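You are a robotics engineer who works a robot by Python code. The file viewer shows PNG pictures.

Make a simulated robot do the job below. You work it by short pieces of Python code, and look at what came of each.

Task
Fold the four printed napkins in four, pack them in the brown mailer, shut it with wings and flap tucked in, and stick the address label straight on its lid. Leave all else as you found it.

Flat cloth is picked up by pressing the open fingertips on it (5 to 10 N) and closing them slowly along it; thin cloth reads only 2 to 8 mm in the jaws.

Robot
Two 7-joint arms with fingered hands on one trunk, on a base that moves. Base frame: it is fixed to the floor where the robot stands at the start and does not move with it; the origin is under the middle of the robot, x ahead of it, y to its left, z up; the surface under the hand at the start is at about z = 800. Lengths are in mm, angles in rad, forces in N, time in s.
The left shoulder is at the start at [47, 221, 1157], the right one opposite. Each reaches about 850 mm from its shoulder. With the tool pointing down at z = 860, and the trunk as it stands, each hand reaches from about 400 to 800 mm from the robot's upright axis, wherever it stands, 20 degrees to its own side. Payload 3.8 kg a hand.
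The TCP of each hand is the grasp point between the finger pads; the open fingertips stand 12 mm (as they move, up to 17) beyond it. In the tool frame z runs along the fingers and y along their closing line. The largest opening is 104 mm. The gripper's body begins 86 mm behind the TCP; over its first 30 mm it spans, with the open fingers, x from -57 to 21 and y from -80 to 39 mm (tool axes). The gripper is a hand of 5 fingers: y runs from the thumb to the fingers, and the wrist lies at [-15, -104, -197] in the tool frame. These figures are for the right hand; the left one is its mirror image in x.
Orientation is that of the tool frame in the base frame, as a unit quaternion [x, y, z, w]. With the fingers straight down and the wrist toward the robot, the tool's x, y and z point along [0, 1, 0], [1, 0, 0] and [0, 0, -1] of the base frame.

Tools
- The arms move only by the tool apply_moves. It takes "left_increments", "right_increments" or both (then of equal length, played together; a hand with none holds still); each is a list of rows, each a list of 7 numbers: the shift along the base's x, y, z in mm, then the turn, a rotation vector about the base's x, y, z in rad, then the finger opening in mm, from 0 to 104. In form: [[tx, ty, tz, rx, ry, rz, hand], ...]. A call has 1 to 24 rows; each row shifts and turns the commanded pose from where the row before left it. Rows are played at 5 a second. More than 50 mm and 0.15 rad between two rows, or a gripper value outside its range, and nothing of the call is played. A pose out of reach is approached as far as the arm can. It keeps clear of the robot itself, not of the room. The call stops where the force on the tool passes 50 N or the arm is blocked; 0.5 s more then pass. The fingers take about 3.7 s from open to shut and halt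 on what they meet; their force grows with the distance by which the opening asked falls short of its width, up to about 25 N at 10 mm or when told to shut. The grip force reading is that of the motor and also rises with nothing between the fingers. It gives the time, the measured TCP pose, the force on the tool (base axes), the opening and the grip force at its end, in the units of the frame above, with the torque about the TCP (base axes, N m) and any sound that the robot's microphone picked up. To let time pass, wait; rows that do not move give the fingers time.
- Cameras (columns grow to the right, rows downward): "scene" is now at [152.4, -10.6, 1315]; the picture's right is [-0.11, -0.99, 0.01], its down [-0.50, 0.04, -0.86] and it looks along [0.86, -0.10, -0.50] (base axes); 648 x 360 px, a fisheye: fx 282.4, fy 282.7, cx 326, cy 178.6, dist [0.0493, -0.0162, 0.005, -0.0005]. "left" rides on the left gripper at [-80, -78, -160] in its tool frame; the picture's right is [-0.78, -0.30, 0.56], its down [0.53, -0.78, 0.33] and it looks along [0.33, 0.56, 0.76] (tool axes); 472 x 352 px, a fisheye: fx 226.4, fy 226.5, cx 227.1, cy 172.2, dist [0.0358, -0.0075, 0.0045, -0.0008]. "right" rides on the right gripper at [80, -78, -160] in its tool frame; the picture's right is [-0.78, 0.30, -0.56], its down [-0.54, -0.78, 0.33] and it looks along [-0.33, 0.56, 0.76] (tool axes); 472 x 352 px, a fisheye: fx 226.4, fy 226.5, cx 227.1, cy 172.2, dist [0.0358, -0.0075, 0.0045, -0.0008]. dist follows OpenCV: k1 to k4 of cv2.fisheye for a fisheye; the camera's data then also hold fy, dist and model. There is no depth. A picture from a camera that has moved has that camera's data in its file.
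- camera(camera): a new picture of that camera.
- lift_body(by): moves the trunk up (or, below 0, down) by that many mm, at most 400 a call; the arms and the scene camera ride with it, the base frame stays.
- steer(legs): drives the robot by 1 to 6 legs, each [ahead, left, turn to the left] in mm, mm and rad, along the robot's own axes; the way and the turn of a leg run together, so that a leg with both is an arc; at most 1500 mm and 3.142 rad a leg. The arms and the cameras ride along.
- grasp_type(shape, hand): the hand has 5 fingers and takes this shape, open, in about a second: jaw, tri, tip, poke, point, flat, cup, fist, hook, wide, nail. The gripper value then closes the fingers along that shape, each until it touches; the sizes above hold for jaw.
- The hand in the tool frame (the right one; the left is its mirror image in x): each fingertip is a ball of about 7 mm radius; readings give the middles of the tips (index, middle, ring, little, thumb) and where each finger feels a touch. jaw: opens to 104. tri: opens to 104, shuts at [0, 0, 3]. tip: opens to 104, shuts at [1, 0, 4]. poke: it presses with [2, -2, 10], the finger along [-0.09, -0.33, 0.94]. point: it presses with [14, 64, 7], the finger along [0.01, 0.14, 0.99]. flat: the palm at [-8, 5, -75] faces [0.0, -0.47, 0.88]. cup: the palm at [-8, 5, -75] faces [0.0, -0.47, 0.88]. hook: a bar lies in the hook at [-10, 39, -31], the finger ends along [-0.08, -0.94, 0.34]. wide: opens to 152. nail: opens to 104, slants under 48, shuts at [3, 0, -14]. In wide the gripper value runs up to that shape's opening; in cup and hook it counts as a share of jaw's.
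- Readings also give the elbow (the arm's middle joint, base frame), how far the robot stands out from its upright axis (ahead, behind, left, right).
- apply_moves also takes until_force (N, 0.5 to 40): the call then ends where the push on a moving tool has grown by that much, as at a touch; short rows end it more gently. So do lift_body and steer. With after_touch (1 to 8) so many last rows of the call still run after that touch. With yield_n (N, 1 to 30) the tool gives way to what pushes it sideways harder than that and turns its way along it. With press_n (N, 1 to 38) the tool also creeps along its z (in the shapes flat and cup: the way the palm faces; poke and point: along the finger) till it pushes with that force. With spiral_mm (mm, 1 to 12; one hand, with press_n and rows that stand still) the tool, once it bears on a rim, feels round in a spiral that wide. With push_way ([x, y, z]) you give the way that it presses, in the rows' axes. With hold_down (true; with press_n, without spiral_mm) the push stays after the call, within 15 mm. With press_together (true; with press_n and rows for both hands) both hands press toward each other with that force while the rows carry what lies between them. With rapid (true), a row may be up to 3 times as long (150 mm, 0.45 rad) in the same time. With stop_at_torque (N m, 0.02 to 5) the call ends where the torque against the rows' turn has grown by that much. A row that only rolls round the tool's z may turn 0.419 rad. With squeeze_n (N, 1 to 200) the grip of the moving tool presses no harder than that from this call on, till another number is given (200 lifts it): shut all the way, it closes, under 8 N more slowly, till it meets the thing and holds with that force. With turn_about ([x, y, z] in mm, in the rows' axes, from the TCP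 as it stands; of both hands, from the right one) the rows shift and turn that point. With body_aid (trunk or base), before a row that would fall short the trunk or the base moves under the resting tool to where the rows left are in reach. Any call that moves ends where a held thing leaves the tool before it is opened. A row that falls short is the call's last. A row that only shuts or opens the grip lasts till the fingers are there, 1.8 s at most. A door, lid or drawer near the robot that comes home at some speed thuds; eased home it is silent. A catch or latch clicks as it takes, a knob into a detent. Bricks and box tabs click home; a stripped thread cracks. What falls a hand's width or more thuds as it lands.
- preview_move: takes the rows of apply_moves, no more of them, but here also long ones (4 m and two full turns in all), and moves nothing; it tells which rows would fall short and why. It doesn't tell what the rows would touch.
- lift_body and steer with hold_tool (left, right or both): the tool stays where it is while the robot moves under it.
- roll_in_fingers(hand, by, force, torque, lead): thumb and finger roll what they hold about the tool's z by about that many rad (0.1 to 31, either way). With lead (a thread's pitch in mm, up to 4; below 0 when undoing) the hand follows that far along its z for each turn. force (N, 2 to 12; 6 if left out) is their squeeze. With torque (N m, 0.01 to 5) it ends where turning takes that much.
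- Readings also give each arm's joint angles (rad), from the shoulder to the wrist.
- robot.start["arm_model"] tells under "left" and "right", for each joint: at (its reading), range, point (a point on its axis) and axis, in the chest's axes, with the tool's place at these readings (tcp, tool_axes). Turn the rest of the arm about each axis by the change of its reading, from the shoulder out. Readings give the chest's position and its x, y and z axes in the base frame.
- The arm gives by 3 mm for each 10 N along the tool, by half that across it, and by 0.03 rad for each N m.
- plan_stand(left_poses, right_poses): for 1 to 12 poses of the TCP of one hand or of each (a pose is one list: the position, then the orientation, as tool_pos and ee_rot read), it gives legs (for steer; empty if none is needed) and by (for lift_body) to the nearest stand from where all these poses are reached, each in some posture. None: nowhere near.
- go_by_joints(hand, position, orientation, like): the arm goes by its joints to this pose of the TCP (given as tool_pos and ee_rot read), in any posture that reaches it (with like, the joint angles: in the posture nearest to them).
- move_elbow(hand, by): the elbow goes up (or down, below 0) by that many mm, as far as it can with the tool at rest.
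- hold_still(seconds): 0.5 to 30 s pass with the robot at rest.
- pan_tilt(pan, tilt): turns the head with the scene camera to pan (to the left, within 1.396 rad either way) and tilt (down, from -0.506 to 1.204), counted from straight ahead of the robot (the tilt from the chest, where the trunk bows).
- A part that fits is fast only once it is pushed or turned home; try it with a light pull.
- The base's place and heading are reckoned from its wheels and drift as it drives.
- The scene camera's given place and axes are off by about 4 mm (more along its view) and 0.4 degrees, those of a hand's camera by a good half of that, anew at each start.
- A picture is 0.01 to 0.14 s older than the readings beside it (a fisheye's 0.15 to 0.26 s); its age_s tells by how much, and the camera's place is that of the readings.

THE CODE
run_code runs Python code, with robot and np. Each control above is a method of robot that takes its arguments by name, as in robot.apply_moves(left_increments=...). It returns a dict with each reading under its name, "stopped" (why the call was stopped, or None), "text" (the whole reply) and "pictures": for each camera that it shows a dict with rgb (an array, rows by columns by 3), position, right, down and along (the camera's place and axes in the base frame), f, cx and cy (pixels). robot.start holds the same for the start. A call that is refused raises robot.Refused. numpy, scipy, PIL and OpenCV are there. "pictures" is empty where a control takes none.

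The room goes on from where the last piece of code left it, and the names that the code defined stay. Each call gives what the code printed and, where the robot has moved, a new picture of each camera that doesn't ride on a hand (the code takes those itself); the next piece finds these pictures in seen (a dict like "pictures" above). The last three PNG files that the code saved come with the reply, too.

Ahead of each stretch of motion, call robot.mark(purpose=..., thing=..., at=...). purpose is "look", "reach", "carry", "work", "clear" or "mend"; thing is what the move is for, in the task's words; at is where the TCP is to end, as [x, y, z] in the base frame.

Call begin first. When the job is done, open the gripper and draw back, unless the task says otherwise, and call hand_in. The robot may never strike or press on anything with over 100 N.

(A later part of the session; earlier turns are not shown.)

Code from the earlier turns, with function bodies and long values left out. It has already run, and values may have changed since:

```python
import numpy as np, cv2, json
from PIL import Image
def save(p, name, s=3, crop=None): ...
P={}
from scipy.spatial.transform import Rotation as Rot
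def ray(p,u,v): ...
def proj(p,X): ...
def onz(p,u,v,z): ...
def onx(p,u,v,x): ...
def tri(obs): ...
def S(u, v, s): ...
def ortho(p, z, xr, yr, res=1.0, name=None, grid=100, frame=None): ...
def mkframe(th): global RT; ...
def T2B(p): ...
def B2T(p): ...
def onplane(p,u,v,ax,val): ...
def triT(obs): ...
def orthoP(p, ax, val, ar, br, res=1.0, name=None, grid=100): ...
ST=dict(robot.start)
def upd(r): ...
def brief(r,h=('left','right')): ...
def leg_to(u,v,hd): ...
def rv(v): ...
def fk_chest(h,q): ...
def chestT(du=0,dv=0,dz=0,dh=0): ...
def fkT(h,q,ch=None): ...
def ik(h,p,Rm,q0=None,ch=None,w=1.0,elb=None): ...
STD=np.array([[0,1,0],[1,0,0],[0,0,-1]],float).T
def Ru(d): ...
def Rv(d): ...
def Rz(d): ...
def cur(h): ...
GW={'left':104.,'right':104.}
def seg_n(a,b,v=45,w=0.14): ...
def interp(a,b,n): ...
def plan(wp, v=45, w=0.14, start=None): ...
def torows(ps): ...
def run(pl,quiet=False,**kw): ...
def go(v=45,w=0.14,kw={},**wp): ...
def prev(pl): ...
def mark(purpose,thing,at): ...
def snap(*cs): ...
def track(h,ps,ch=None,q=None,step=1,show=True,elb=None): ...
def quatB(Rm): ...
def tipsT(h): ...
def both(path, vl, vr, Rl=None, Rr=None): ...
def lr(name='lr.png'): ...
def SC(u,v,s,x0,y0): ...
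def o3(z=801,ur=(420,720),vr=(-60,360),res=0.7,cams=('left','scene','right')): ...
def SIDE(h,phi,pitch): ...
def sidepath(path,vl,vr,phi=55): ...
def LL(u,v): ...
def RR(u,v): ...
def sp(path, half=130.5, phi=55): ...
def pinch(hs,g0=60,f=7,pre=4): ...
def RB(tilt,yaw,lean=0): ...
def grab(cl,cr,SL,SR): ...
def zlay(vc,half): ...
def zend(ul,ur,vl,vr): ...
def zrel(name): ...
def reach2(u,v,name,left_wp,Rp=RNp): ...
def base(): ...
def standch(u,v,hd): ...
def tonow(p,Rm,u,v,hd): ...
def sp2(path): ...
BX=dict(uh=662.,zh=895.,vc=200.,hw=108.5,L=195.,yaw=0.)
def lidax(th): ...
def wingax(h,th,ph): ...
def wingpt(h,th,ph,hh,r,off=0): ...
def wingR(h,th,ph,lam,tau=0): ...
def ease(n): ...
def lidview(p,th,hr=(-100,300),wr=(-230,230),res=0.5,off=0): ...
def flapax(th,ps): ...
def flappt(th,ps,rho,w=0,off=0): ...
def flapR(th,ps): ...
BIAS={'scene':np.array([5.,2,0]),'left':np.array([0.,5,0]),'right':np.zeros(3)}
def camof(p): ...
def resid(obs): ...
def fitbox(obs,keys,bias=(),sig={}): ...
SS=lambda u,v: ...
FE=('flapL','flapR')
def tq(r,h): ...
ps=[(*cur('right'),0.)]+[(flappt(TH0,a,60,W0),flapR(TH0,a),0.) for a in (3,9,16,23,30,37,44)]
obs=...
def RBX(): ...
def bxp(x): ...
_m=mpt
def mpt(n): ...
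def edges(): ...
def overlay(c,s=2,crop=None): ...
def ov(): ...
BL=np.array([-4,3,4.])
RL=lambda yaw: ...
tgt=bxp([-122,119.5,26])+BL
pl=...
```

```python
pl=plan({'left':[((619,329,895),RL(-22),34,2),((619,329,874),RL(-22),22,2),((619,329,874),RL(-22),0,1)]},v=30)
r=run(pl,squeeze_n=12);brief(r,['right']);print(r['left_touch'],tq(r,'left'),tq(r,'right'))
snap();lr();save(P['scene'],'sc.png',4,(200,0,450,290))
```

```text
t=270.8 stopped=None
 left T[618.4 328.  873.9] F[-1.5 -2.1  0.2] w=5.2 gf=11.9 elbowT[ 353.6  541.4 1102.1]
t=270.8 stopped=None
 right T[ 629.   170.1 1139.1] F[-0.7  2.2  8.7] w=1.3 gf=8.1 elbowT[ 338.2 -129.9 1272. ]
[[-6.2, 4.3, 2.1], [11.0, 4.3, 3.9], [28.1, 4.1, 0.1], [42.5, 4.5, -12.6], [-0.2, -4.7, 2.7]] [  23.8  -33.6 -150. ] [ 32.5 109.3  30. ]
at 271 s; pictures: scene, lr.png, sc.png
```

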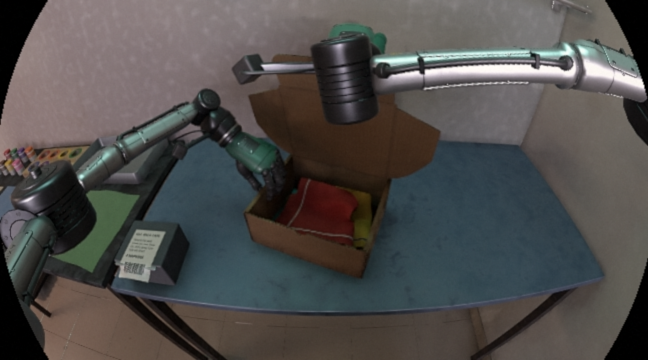

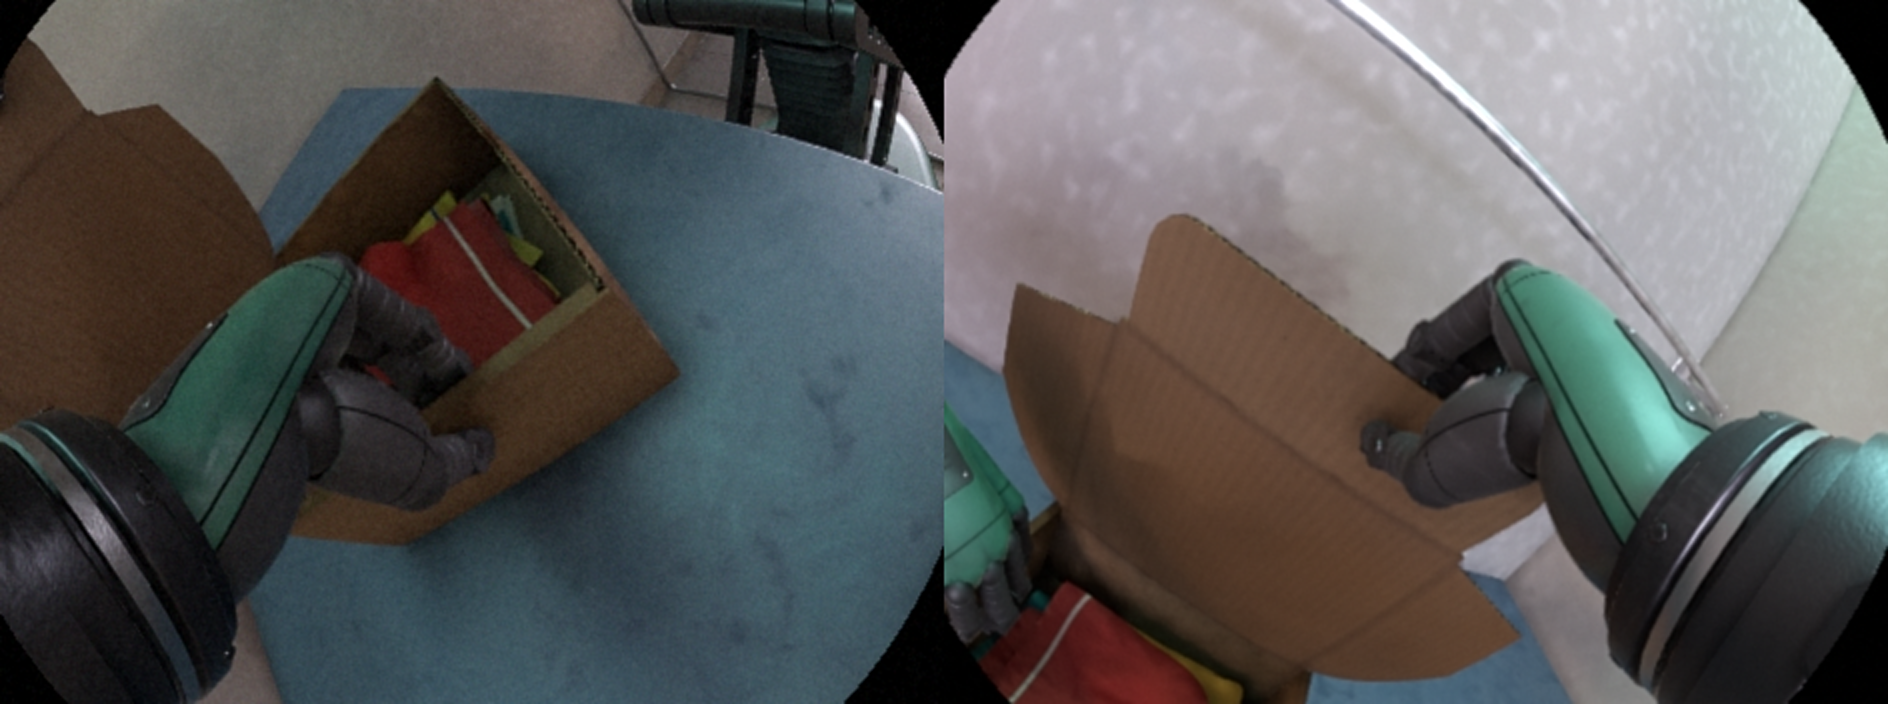

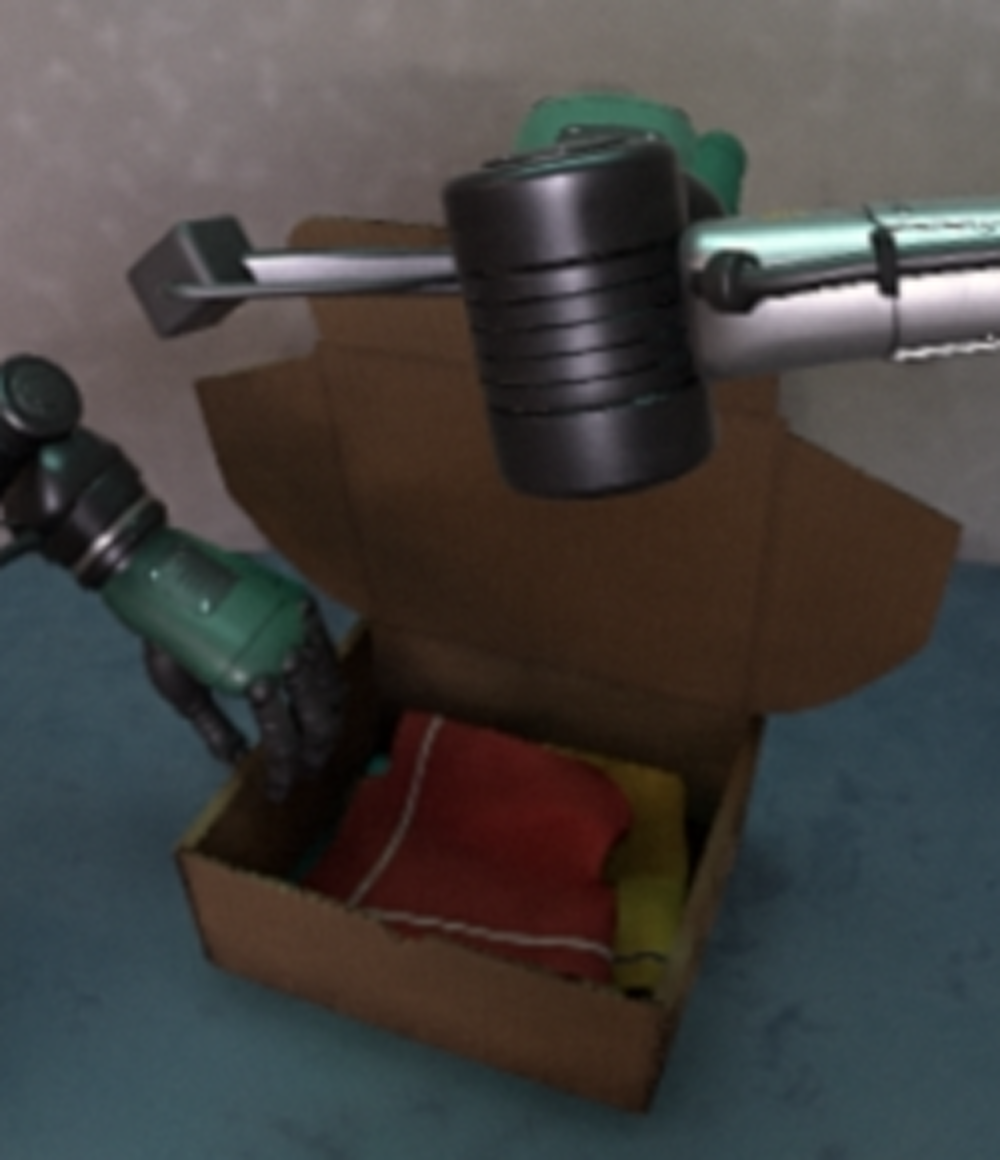

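```python
CM={'right':ps[-1],'left':(np.array([619.,329,874]),RL(-22),0.)}
def runc(pl,**kw):
    pl={h:[CM[h]]+list(pl[h]) for h in pl};r=run(pl,**kw)
    for h in pl: CM[h]=pl[h][-1] if not r['stopped'] else (*cur(h),GW[h])
    return r
def prevc(pl): return prev({h:[CM[h]]+list(pl[h]) for h in pl})
def rotabout(p,c,a): c=np.array([c[0],c[1],0.]);return c+Rz(a)@(p-c)
c=(682,172);pr,Rr,_=CM['right'];plf,Rl,_=CM['left'];A=20.5
pl={'right':[],'left':[]}
for s in ease(7)[1:]:
    pl['right'].append((rotabout(pr,c,A*s)+[3*s,0,1.0*s],Rz(12*s)@Rr,0.))
    pl['left'].append((rotabout(plf,c,A*s),Rz(17*s)@Rl,0.))
r=prevc(pl);print(pl['right'][-1][0],pl['left'][-1][0])
if 'every row is in reach' in r['text']:
    mark('mend','mailer',pl['left'][-1][0])
    r=runc(pl);print(tq(r,'left'),tq(r,'right'));snap();lr();save(P['scene'],'sc.png',4,(200,0,450,290))
```

```text
7 rows: every row is in reach
left fingertips at the last pose, as now bent (base frame): [[628.0, 64.0, 871.0], [644.0, 56.0, 872.0], [658.0, 50.0, 878.0], [671.0, 44.0, 891.0], [642.0, 80.0, 870.0]]
right fingertips at the last pose, as now bent (base frame): [[660.0, -88.0, 1135.0], [652.0, -104.0, 1134.0], [642.0, -118.0, 1135.0], [630.0, -131.0, 1144.0], [646.0, -90.0, 1127.0]]
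[ 638.8  150.8 1133.8] [568. 297. 874.]
t=272.7 stopped=None
 right T[ 636.1  150.9 1140. ] F[-1.9 -3.   9.8] w=1.6 gf=8.2 elbowT[ 312.1 -184.2 1262.7]
 left T[568.5 297.4 874.2] F[ 3.3  2.7 -0.3] w=5.2 gf=11.8 elbowT[ 311.3  607.7 1107. ]
[  0.   0. -30.] [ 70.3 177.7 310. ]
at 273 s; pictures: scene, lr.png, sc.png
```

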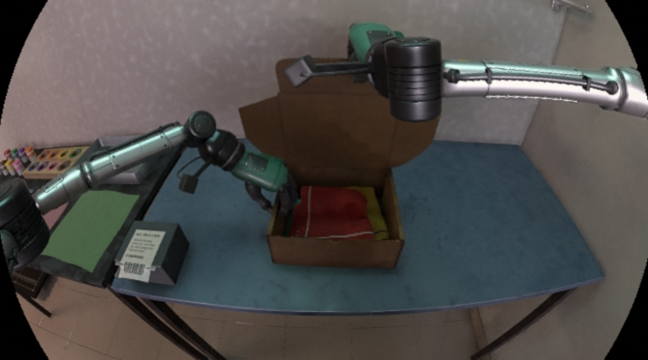

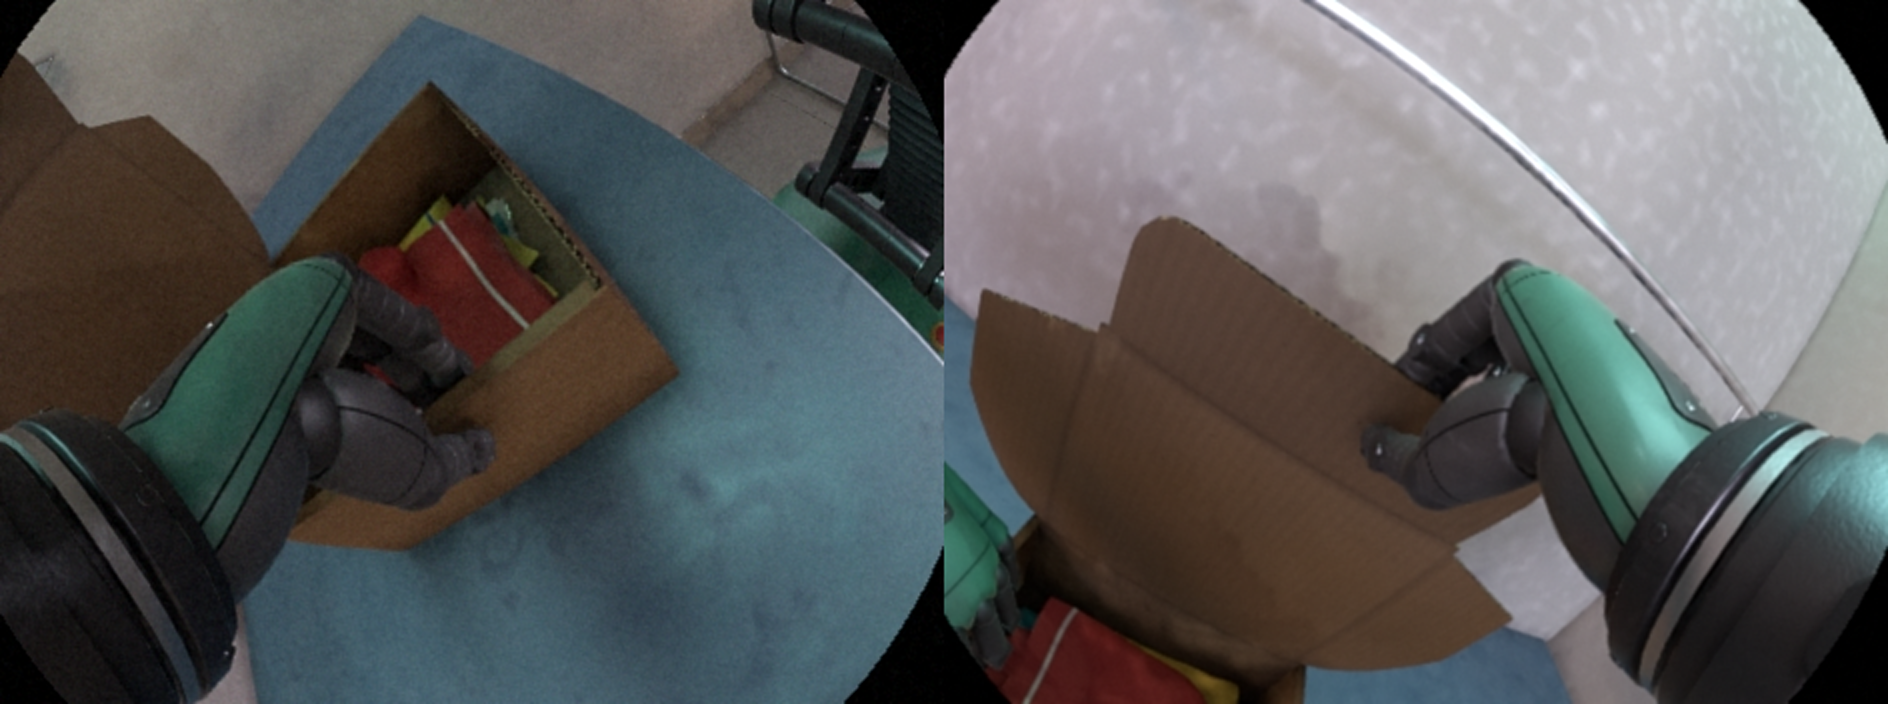

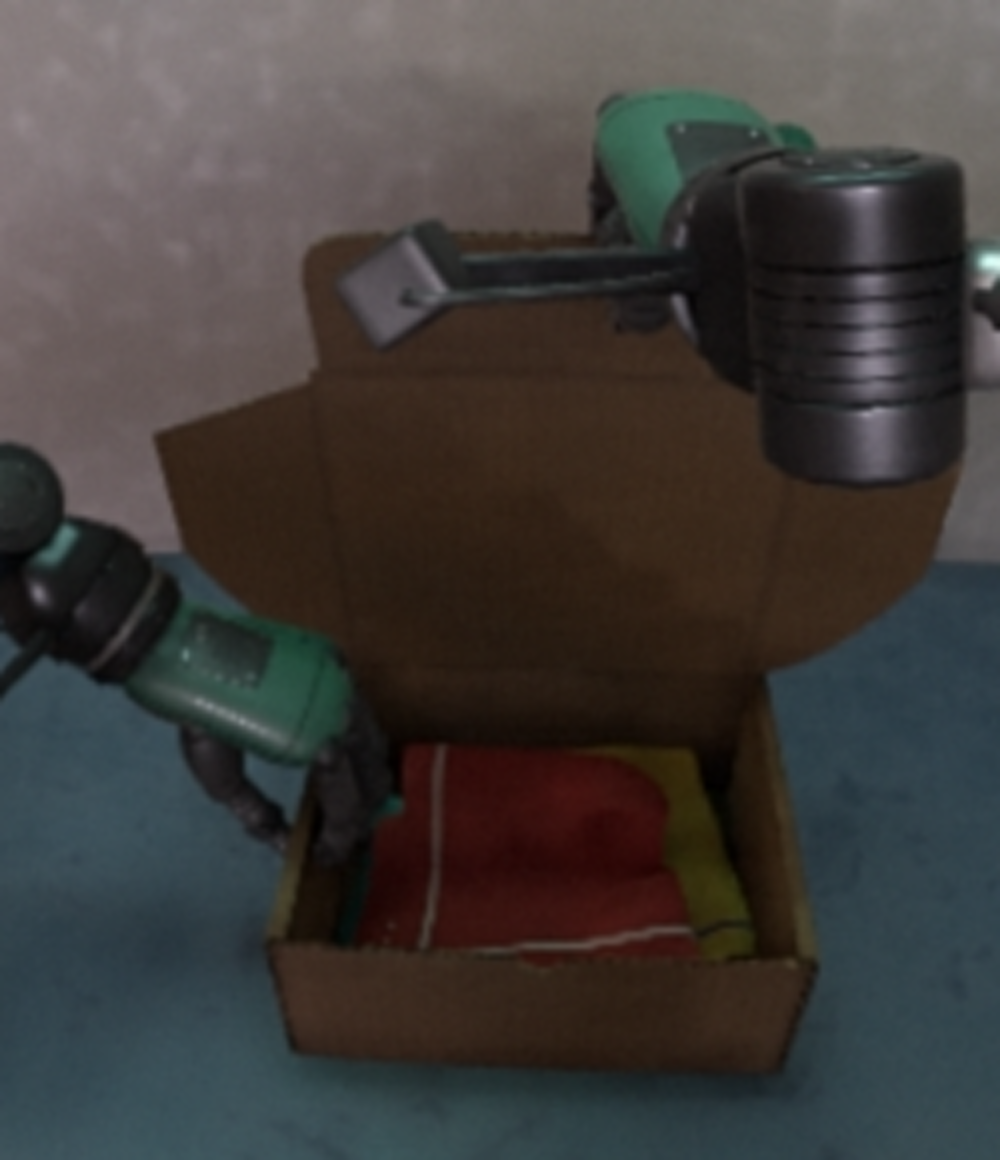

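```python
obs=[('wtopL',RR(982,290)),('lidL',RR(1102,324)),('BrimL',RR(1038,516)),('lidR',RR(1458,548)),('wtopR',RR(1512,619)),('BrimR',RR(1305,667)),(FE,RR(1190,222)),(FE,RR(1300,298)),(FE,RR(1385,363)),('wbotL',RR(971,383)),
('wtopL',SS(153,438)),('wbotL',SS(183,555)),('lidL',SS(311,371)),('wbotR',SS(925,578)),('BrimR',SS(768,675)),('FrimL',SS(267,942)),('FrimR',SS(819,963)),('FbotL',SS(293,1052)),('FbotR',SS(778,1074)),(FE,SS(360,235)),(FE,SS(560,233)),
('FrimL',LL(610,281)),('FbotL',LL(679,375)),('BbotL',LL(410,549)),('FrimR',LL(431,81)),('wtopR',LL(148,115)),('lidR',LL(80,123))]
fitbox(obs,['uh','vc','zh','yaw','th','ps'],('left',))
def relflap():
    p,Rm=cur('right');f,m=flapax(BX['th'],BX['ps']);c=flappt(BX['th'],0,0);Y=Rz(BX['yaw'])
    print('rho %.1f off %.1f w %.1f'%((p-c)@(Y@f),(p-c)@(Y@m),(p-c)@Y[:,1]),'rel rot',np.degrees(Rot.from_matrix(flapR(BX['th'],BX['ps']).T@Rm).as_rotvec()))
    F=-B2T(ST['right_force']);T=-tq(ST,'right');a=Y[:,1]
    print('M flap',(np.cross(p-c,F)+T)@a,'M hinge',(np.cross(p-bxp([0,0,0]),F)+T)@a)
relflap();ov()
```

```text
{'uh': 690.5, 'vc': 173.5, 'zh': 892.8, 'yaw': -2.5, 'th': 81.2, 'ps': 14.1} {'left': array([-11.1,   0.8,   4. ])}
res [1.  1.7 5.7 2.7 2.4 2.6 2.  2.6 0.8 1.5 3.1 3.  1.5 2.2 0.6 0.7 1.8 1.5 3.9 3.  2.  2.4 0.8 3.7 0.7 1.9 0.9]
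rho 56.6 off -1.3 w -24.9 rel rot [-20.6   4.   -5.4]
M flap -314.51718183182095 M hinge -256.5553311614302
at 273 s; pictures: ov.png, ovs.png
```

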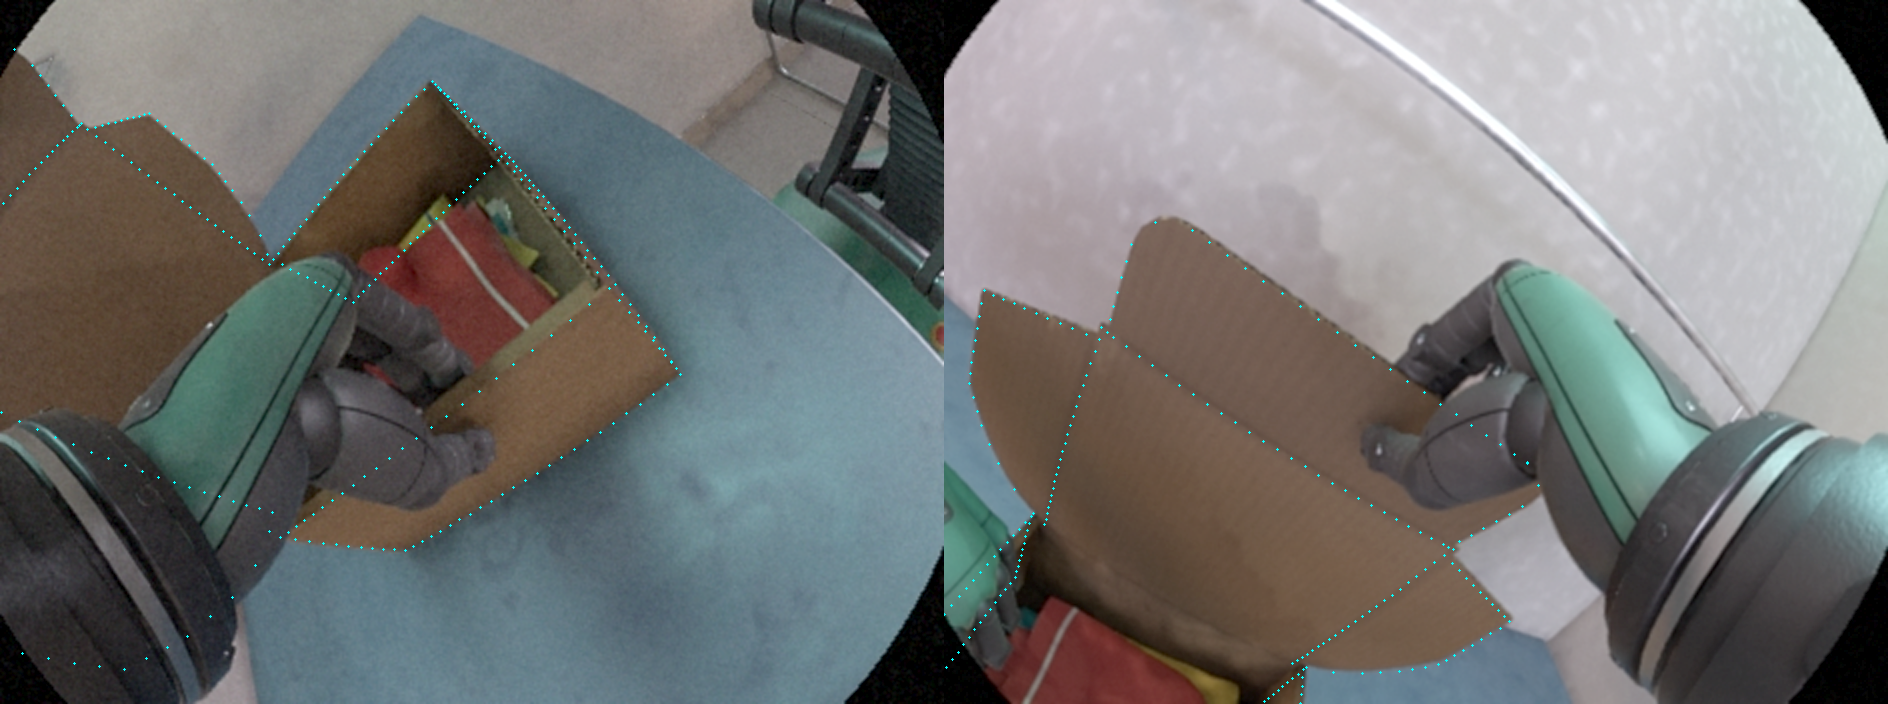

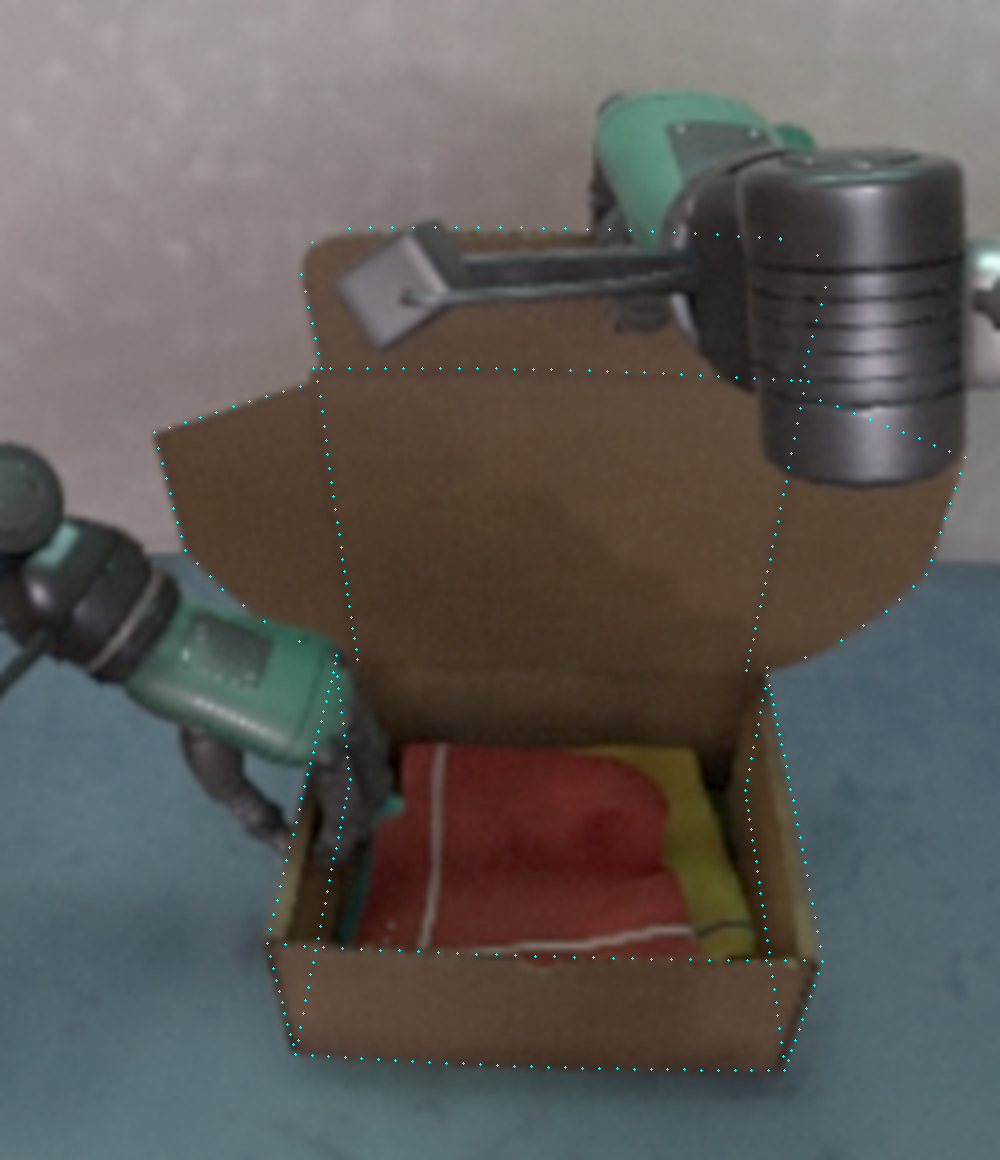

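```python
def fpose(th,ps,lead,rho=57,w=-25,yaw=3): return (flappt(th,ps,rho,w),Rz(yaw)@flapR(th,ps+lead),0.)
pl={'right':[fpose(th,a,ld) for th,a,ld in [(83,27,12),(84,33,12),(85,39,12),(86,45,12),(86,51,12)]]}
print([np.round(p[0]) for p in pl['right']],CM['right'][0])
r=prevc(pl)
if 'every row is in reach' in r['text']:
    mark('work','flap',flappt(86,100,57,-25))
    r=runc(pl,squeeze_n=14);brief(r,['left']);print(tq(r,'left'),tq(r,'right'),r['right_touch']);snap();lr();save(P['scene'],'sc.png',4,(200,0,450,290))
    print(r['text'][-300:])
```

```text
[array([ 634.,  151., 1136.]), array([ 633.,  151., 1134.]), array([ 633.,  151., 1131.]), array([ 633.,  151., 1128.]), array([ 629.,  151., 1123.])] [ 638.8  150.8 1133.8]
5 rows: every row is in reach
right fingertips at the last pose, as now bent (base frame): [[648.0, -84.0, 1126.0], [642.0, -100.0, 1125.0], [633.0, -115.0, 1125.0], [617.0, -126.0, 1132.0], [639.0, -87.0, 1114.0]]
t=274.2 stopped=None
 right T[ 627.   151.5 1126.9] F[-0.8 -2.8  6.2] w=0.5 gf=14.3 elbowT[ 337.1 -164.8 1235.1]
t=274.2 stopped=None
 left T[568.1 297.1 874.3] F[ 1.4  3.3 -0.1] w=4.7 gf=12.0 elbowT[ 311.5  607.5 1107.9]
[ -9.3  -3.6 -20. ] [-190.6   75.9  400. ] [[5.6, 0.4, 1.7], [-10.3, -1.2, 2.9], [-27.3, -0.8, -0.4], [-41.8, 2.1, -12.0], [-0.6, -4.1, 3.1]]
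73, -1.745]
trunk travel left (down, up): [-231.0, 225.0]
robot x, y, heading: [112.5, 171.2, -0.372]
stands out: [600.0, 370.0, 480.0, 430.0]
chest position: [120.2, 165.1, 1159.6]
chest axes: [[0.9237, -0.3594, -0.1323], [0.3626, 0.9319, 0.0], [0.1233, -0.048, 0.9912]]
head pan, tilt: [0.0, 0.579]
at 274 s; pictures: scene, lr.png, sc.png
```

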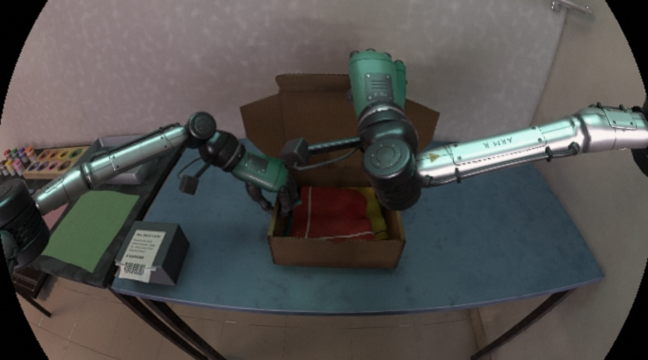

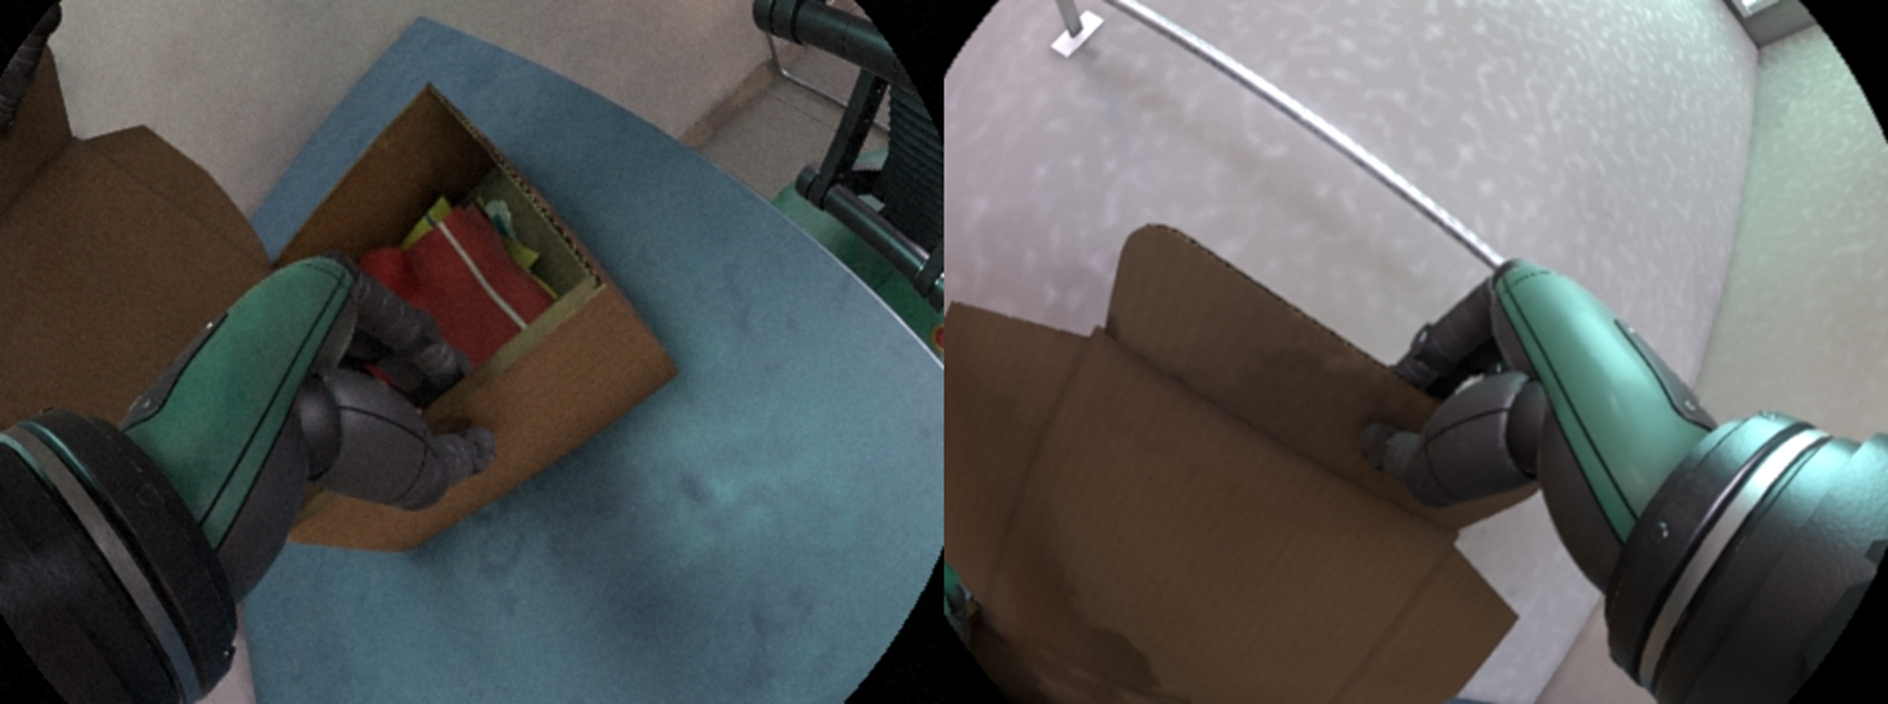

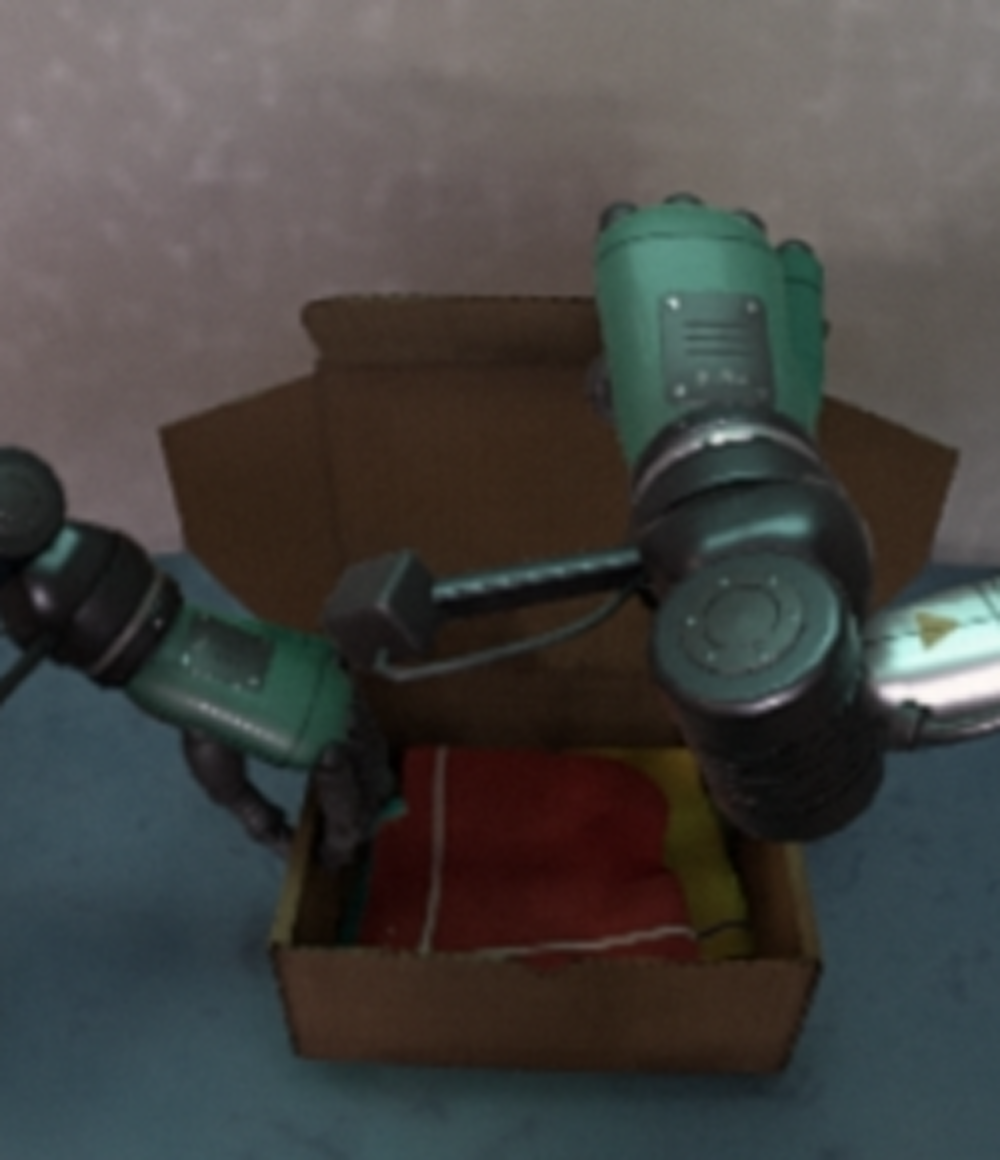

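```python
pl={'right':[fpose(th,a,ld,w=-27,yaw=2) for th,a,ld in [(87,58,10),(88,65,8),(88,72,6),(88,79,3),(88,86,0),(88,92,-3),(88,96,-5)]]}
r=prevc(pl)
if 'every row is in reach' in r['text']:
    r=runc(pl);brief(r,['left']);print(tq(r,'left'),tq(r,'right'),r['right_touch']);snap();lr();save(P['scene'],'sc.png',4,(200,0,450,290))
    print(CM['right'][0],np.round(r['right_joint angles'],2))
```

```text
7 rows: every row is in reach
right fingertips at the last pose, as now bent (base frame): [[642.0, -86.0, 1087.0], [637.0, -100.0, 1087.0], [628.0, -114.0, 1087.0], [611.0, -124.0, 1088.0], [640.0, -89.0, 1074.0]]
t=276.1 stopped=None
 right T[ 623.7  149.9 1085.3] F[ 0.6 -1.5  4.3] w=0.0 gf=13.7 elbowT[ 364.5 -135.9 1145.2]
t=276.1 stopped=None
 left T[568.3 296.6 874.4] F[0.  1.1 0.5] w=4.4 gf=12.0 elbowT[ 311.6  607.6 1106.1]
[-18.6  -7.3 -30. ] [-215.7 -245.1  240. ] [[6.4, -1.0, 4.2], [-10.3, -0.3, 5.4], [-28.0, -1.2, 1.6], None, [-0.2, -3.5, 1.8]]
[ 626.1  149.2 1082.6] [ 1.7  0.5 -2.1  1.9 -0.8 -1.8  2.1]
at 276 s; pictures: scene, lr.png, sc.png
```

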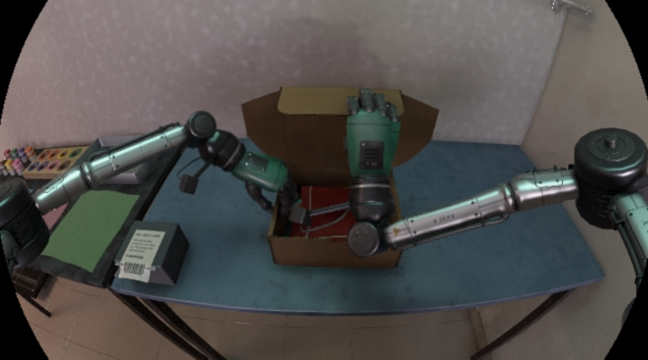

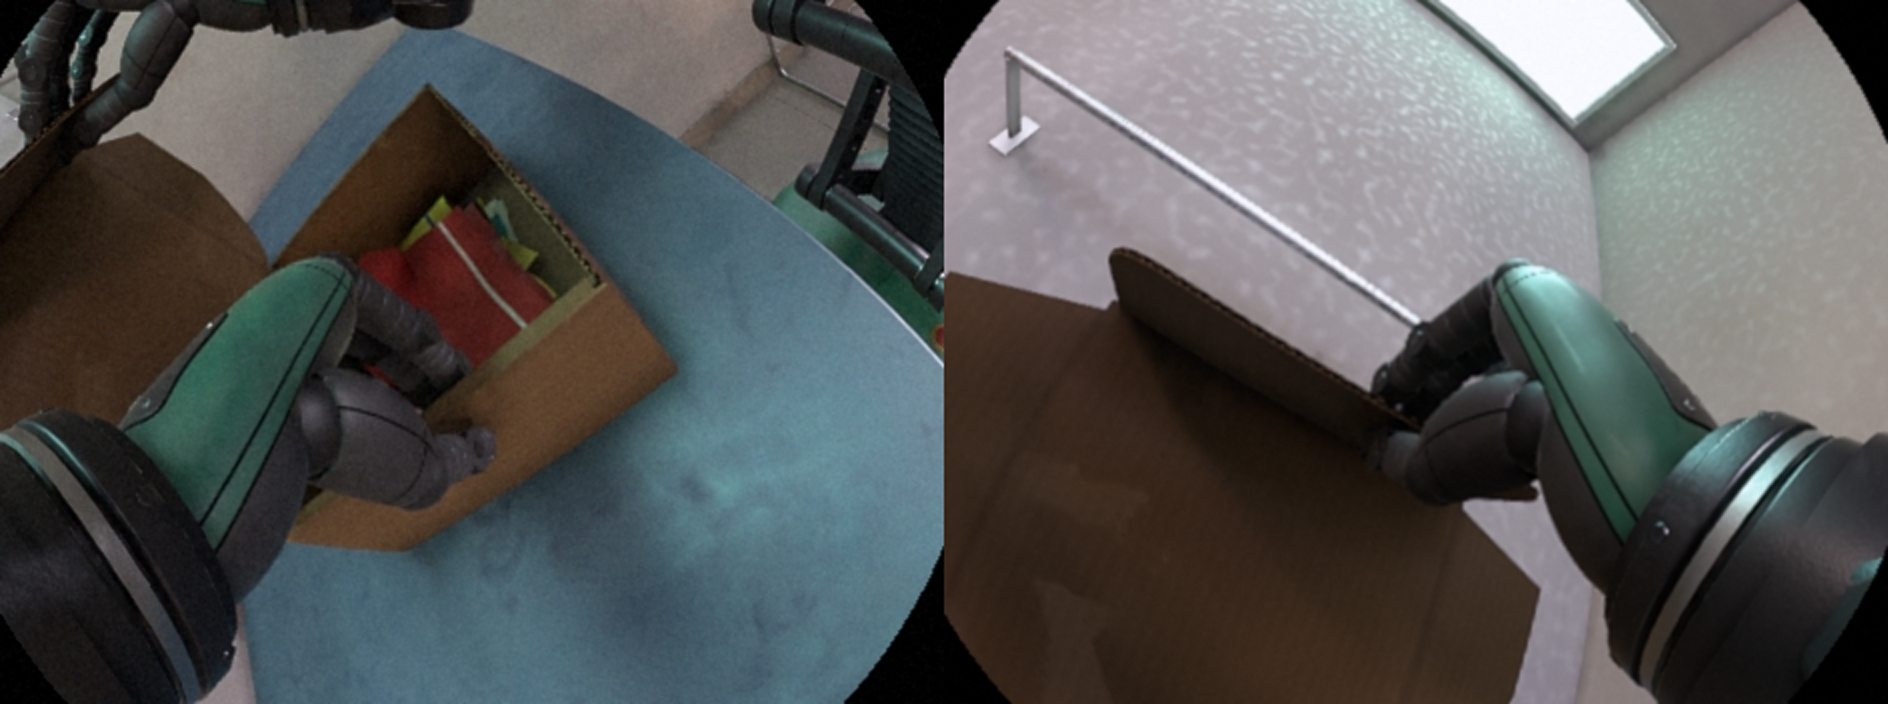

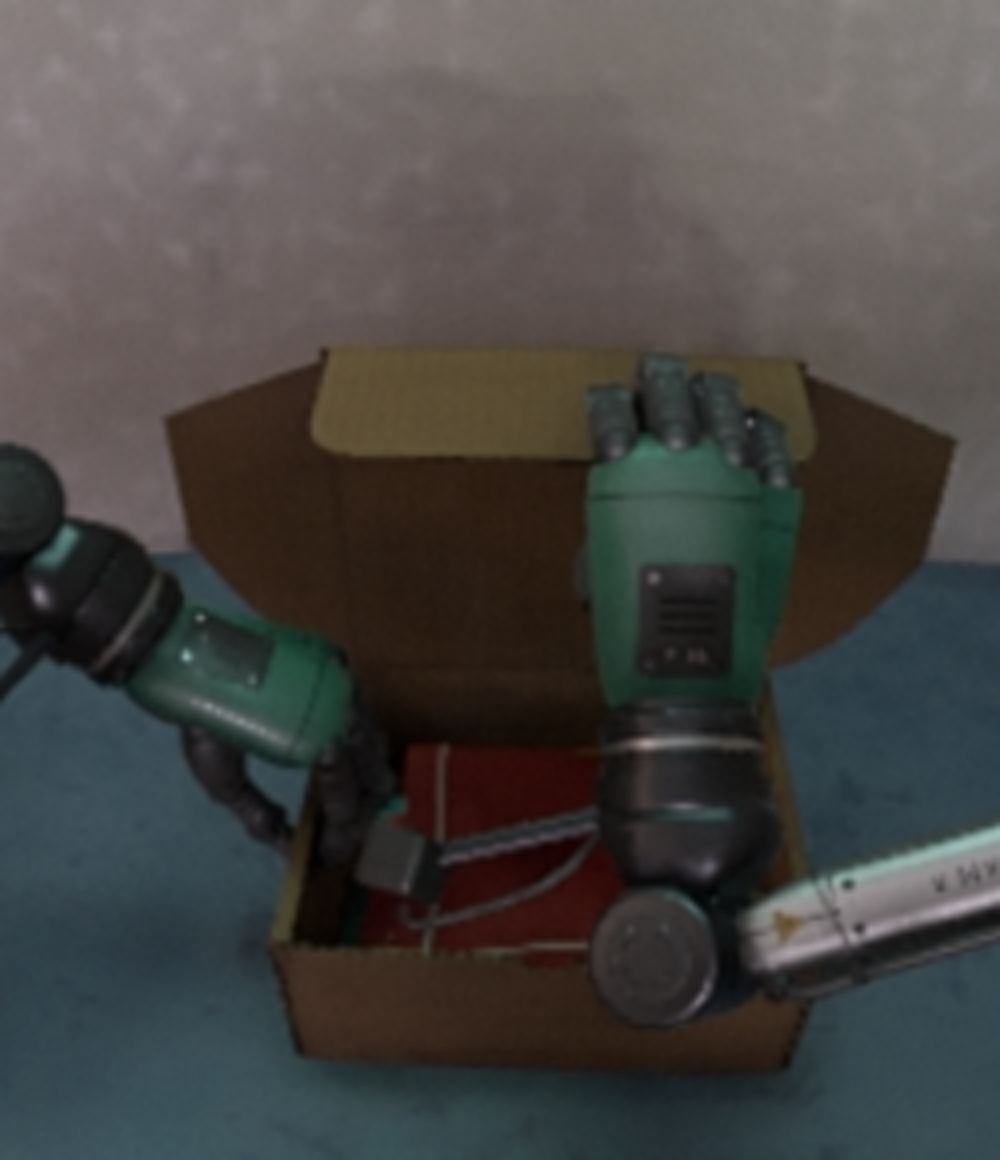

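```python
F1,T1=B2T(ST['right_force']),tq(ST,'right');p1=cur('right')[0]
p,Rm,_=CM['right']
mark('clear','flap',p+[-50,-10,22])
pl=plan({'right':[(p+[0,0,8],Rm,26,3),(p+[-12,0,18],Rm,46,2),(p+[-50,-10,22],Rm,50,2)]},start=CM);pl={h:pl[h][1:] for h in pl}
r=runc(pl);brief(r,['left']);F0,T0=B2T(ST['right_force']),tq(ST,'right')
print('dF',F1-F0,'dT',T1-T0,'Mflap',(np.cross(p1-flappt(88,0,0),-(F1-F0))-(T1-T0))[1])
snap();lr();save(P['scene'],'sc.png',4,(200,0,450,290))
```

```text
t=278.0 stopped=None
 right T[ 575.8  138.8 1105.9] F[ 1.5 -1.3 -0.6] w=45.2 gf=0.1 elbowT[ 337.5 -179.6 1109. ]
t=278.0 stopped=None
 left T[568.7 296.4 874.4] F[-1.   1.1  0.8] w=4.4 gf=11.6 elbowT[ 311.6  607.7 1107.1]
dF [-0.9 -0.2  4.9] dT [-121.1  -47.2   50. ] Mflap -251.22747941396682
at 278 s; pictures: scene, lr.png, sc.png
```

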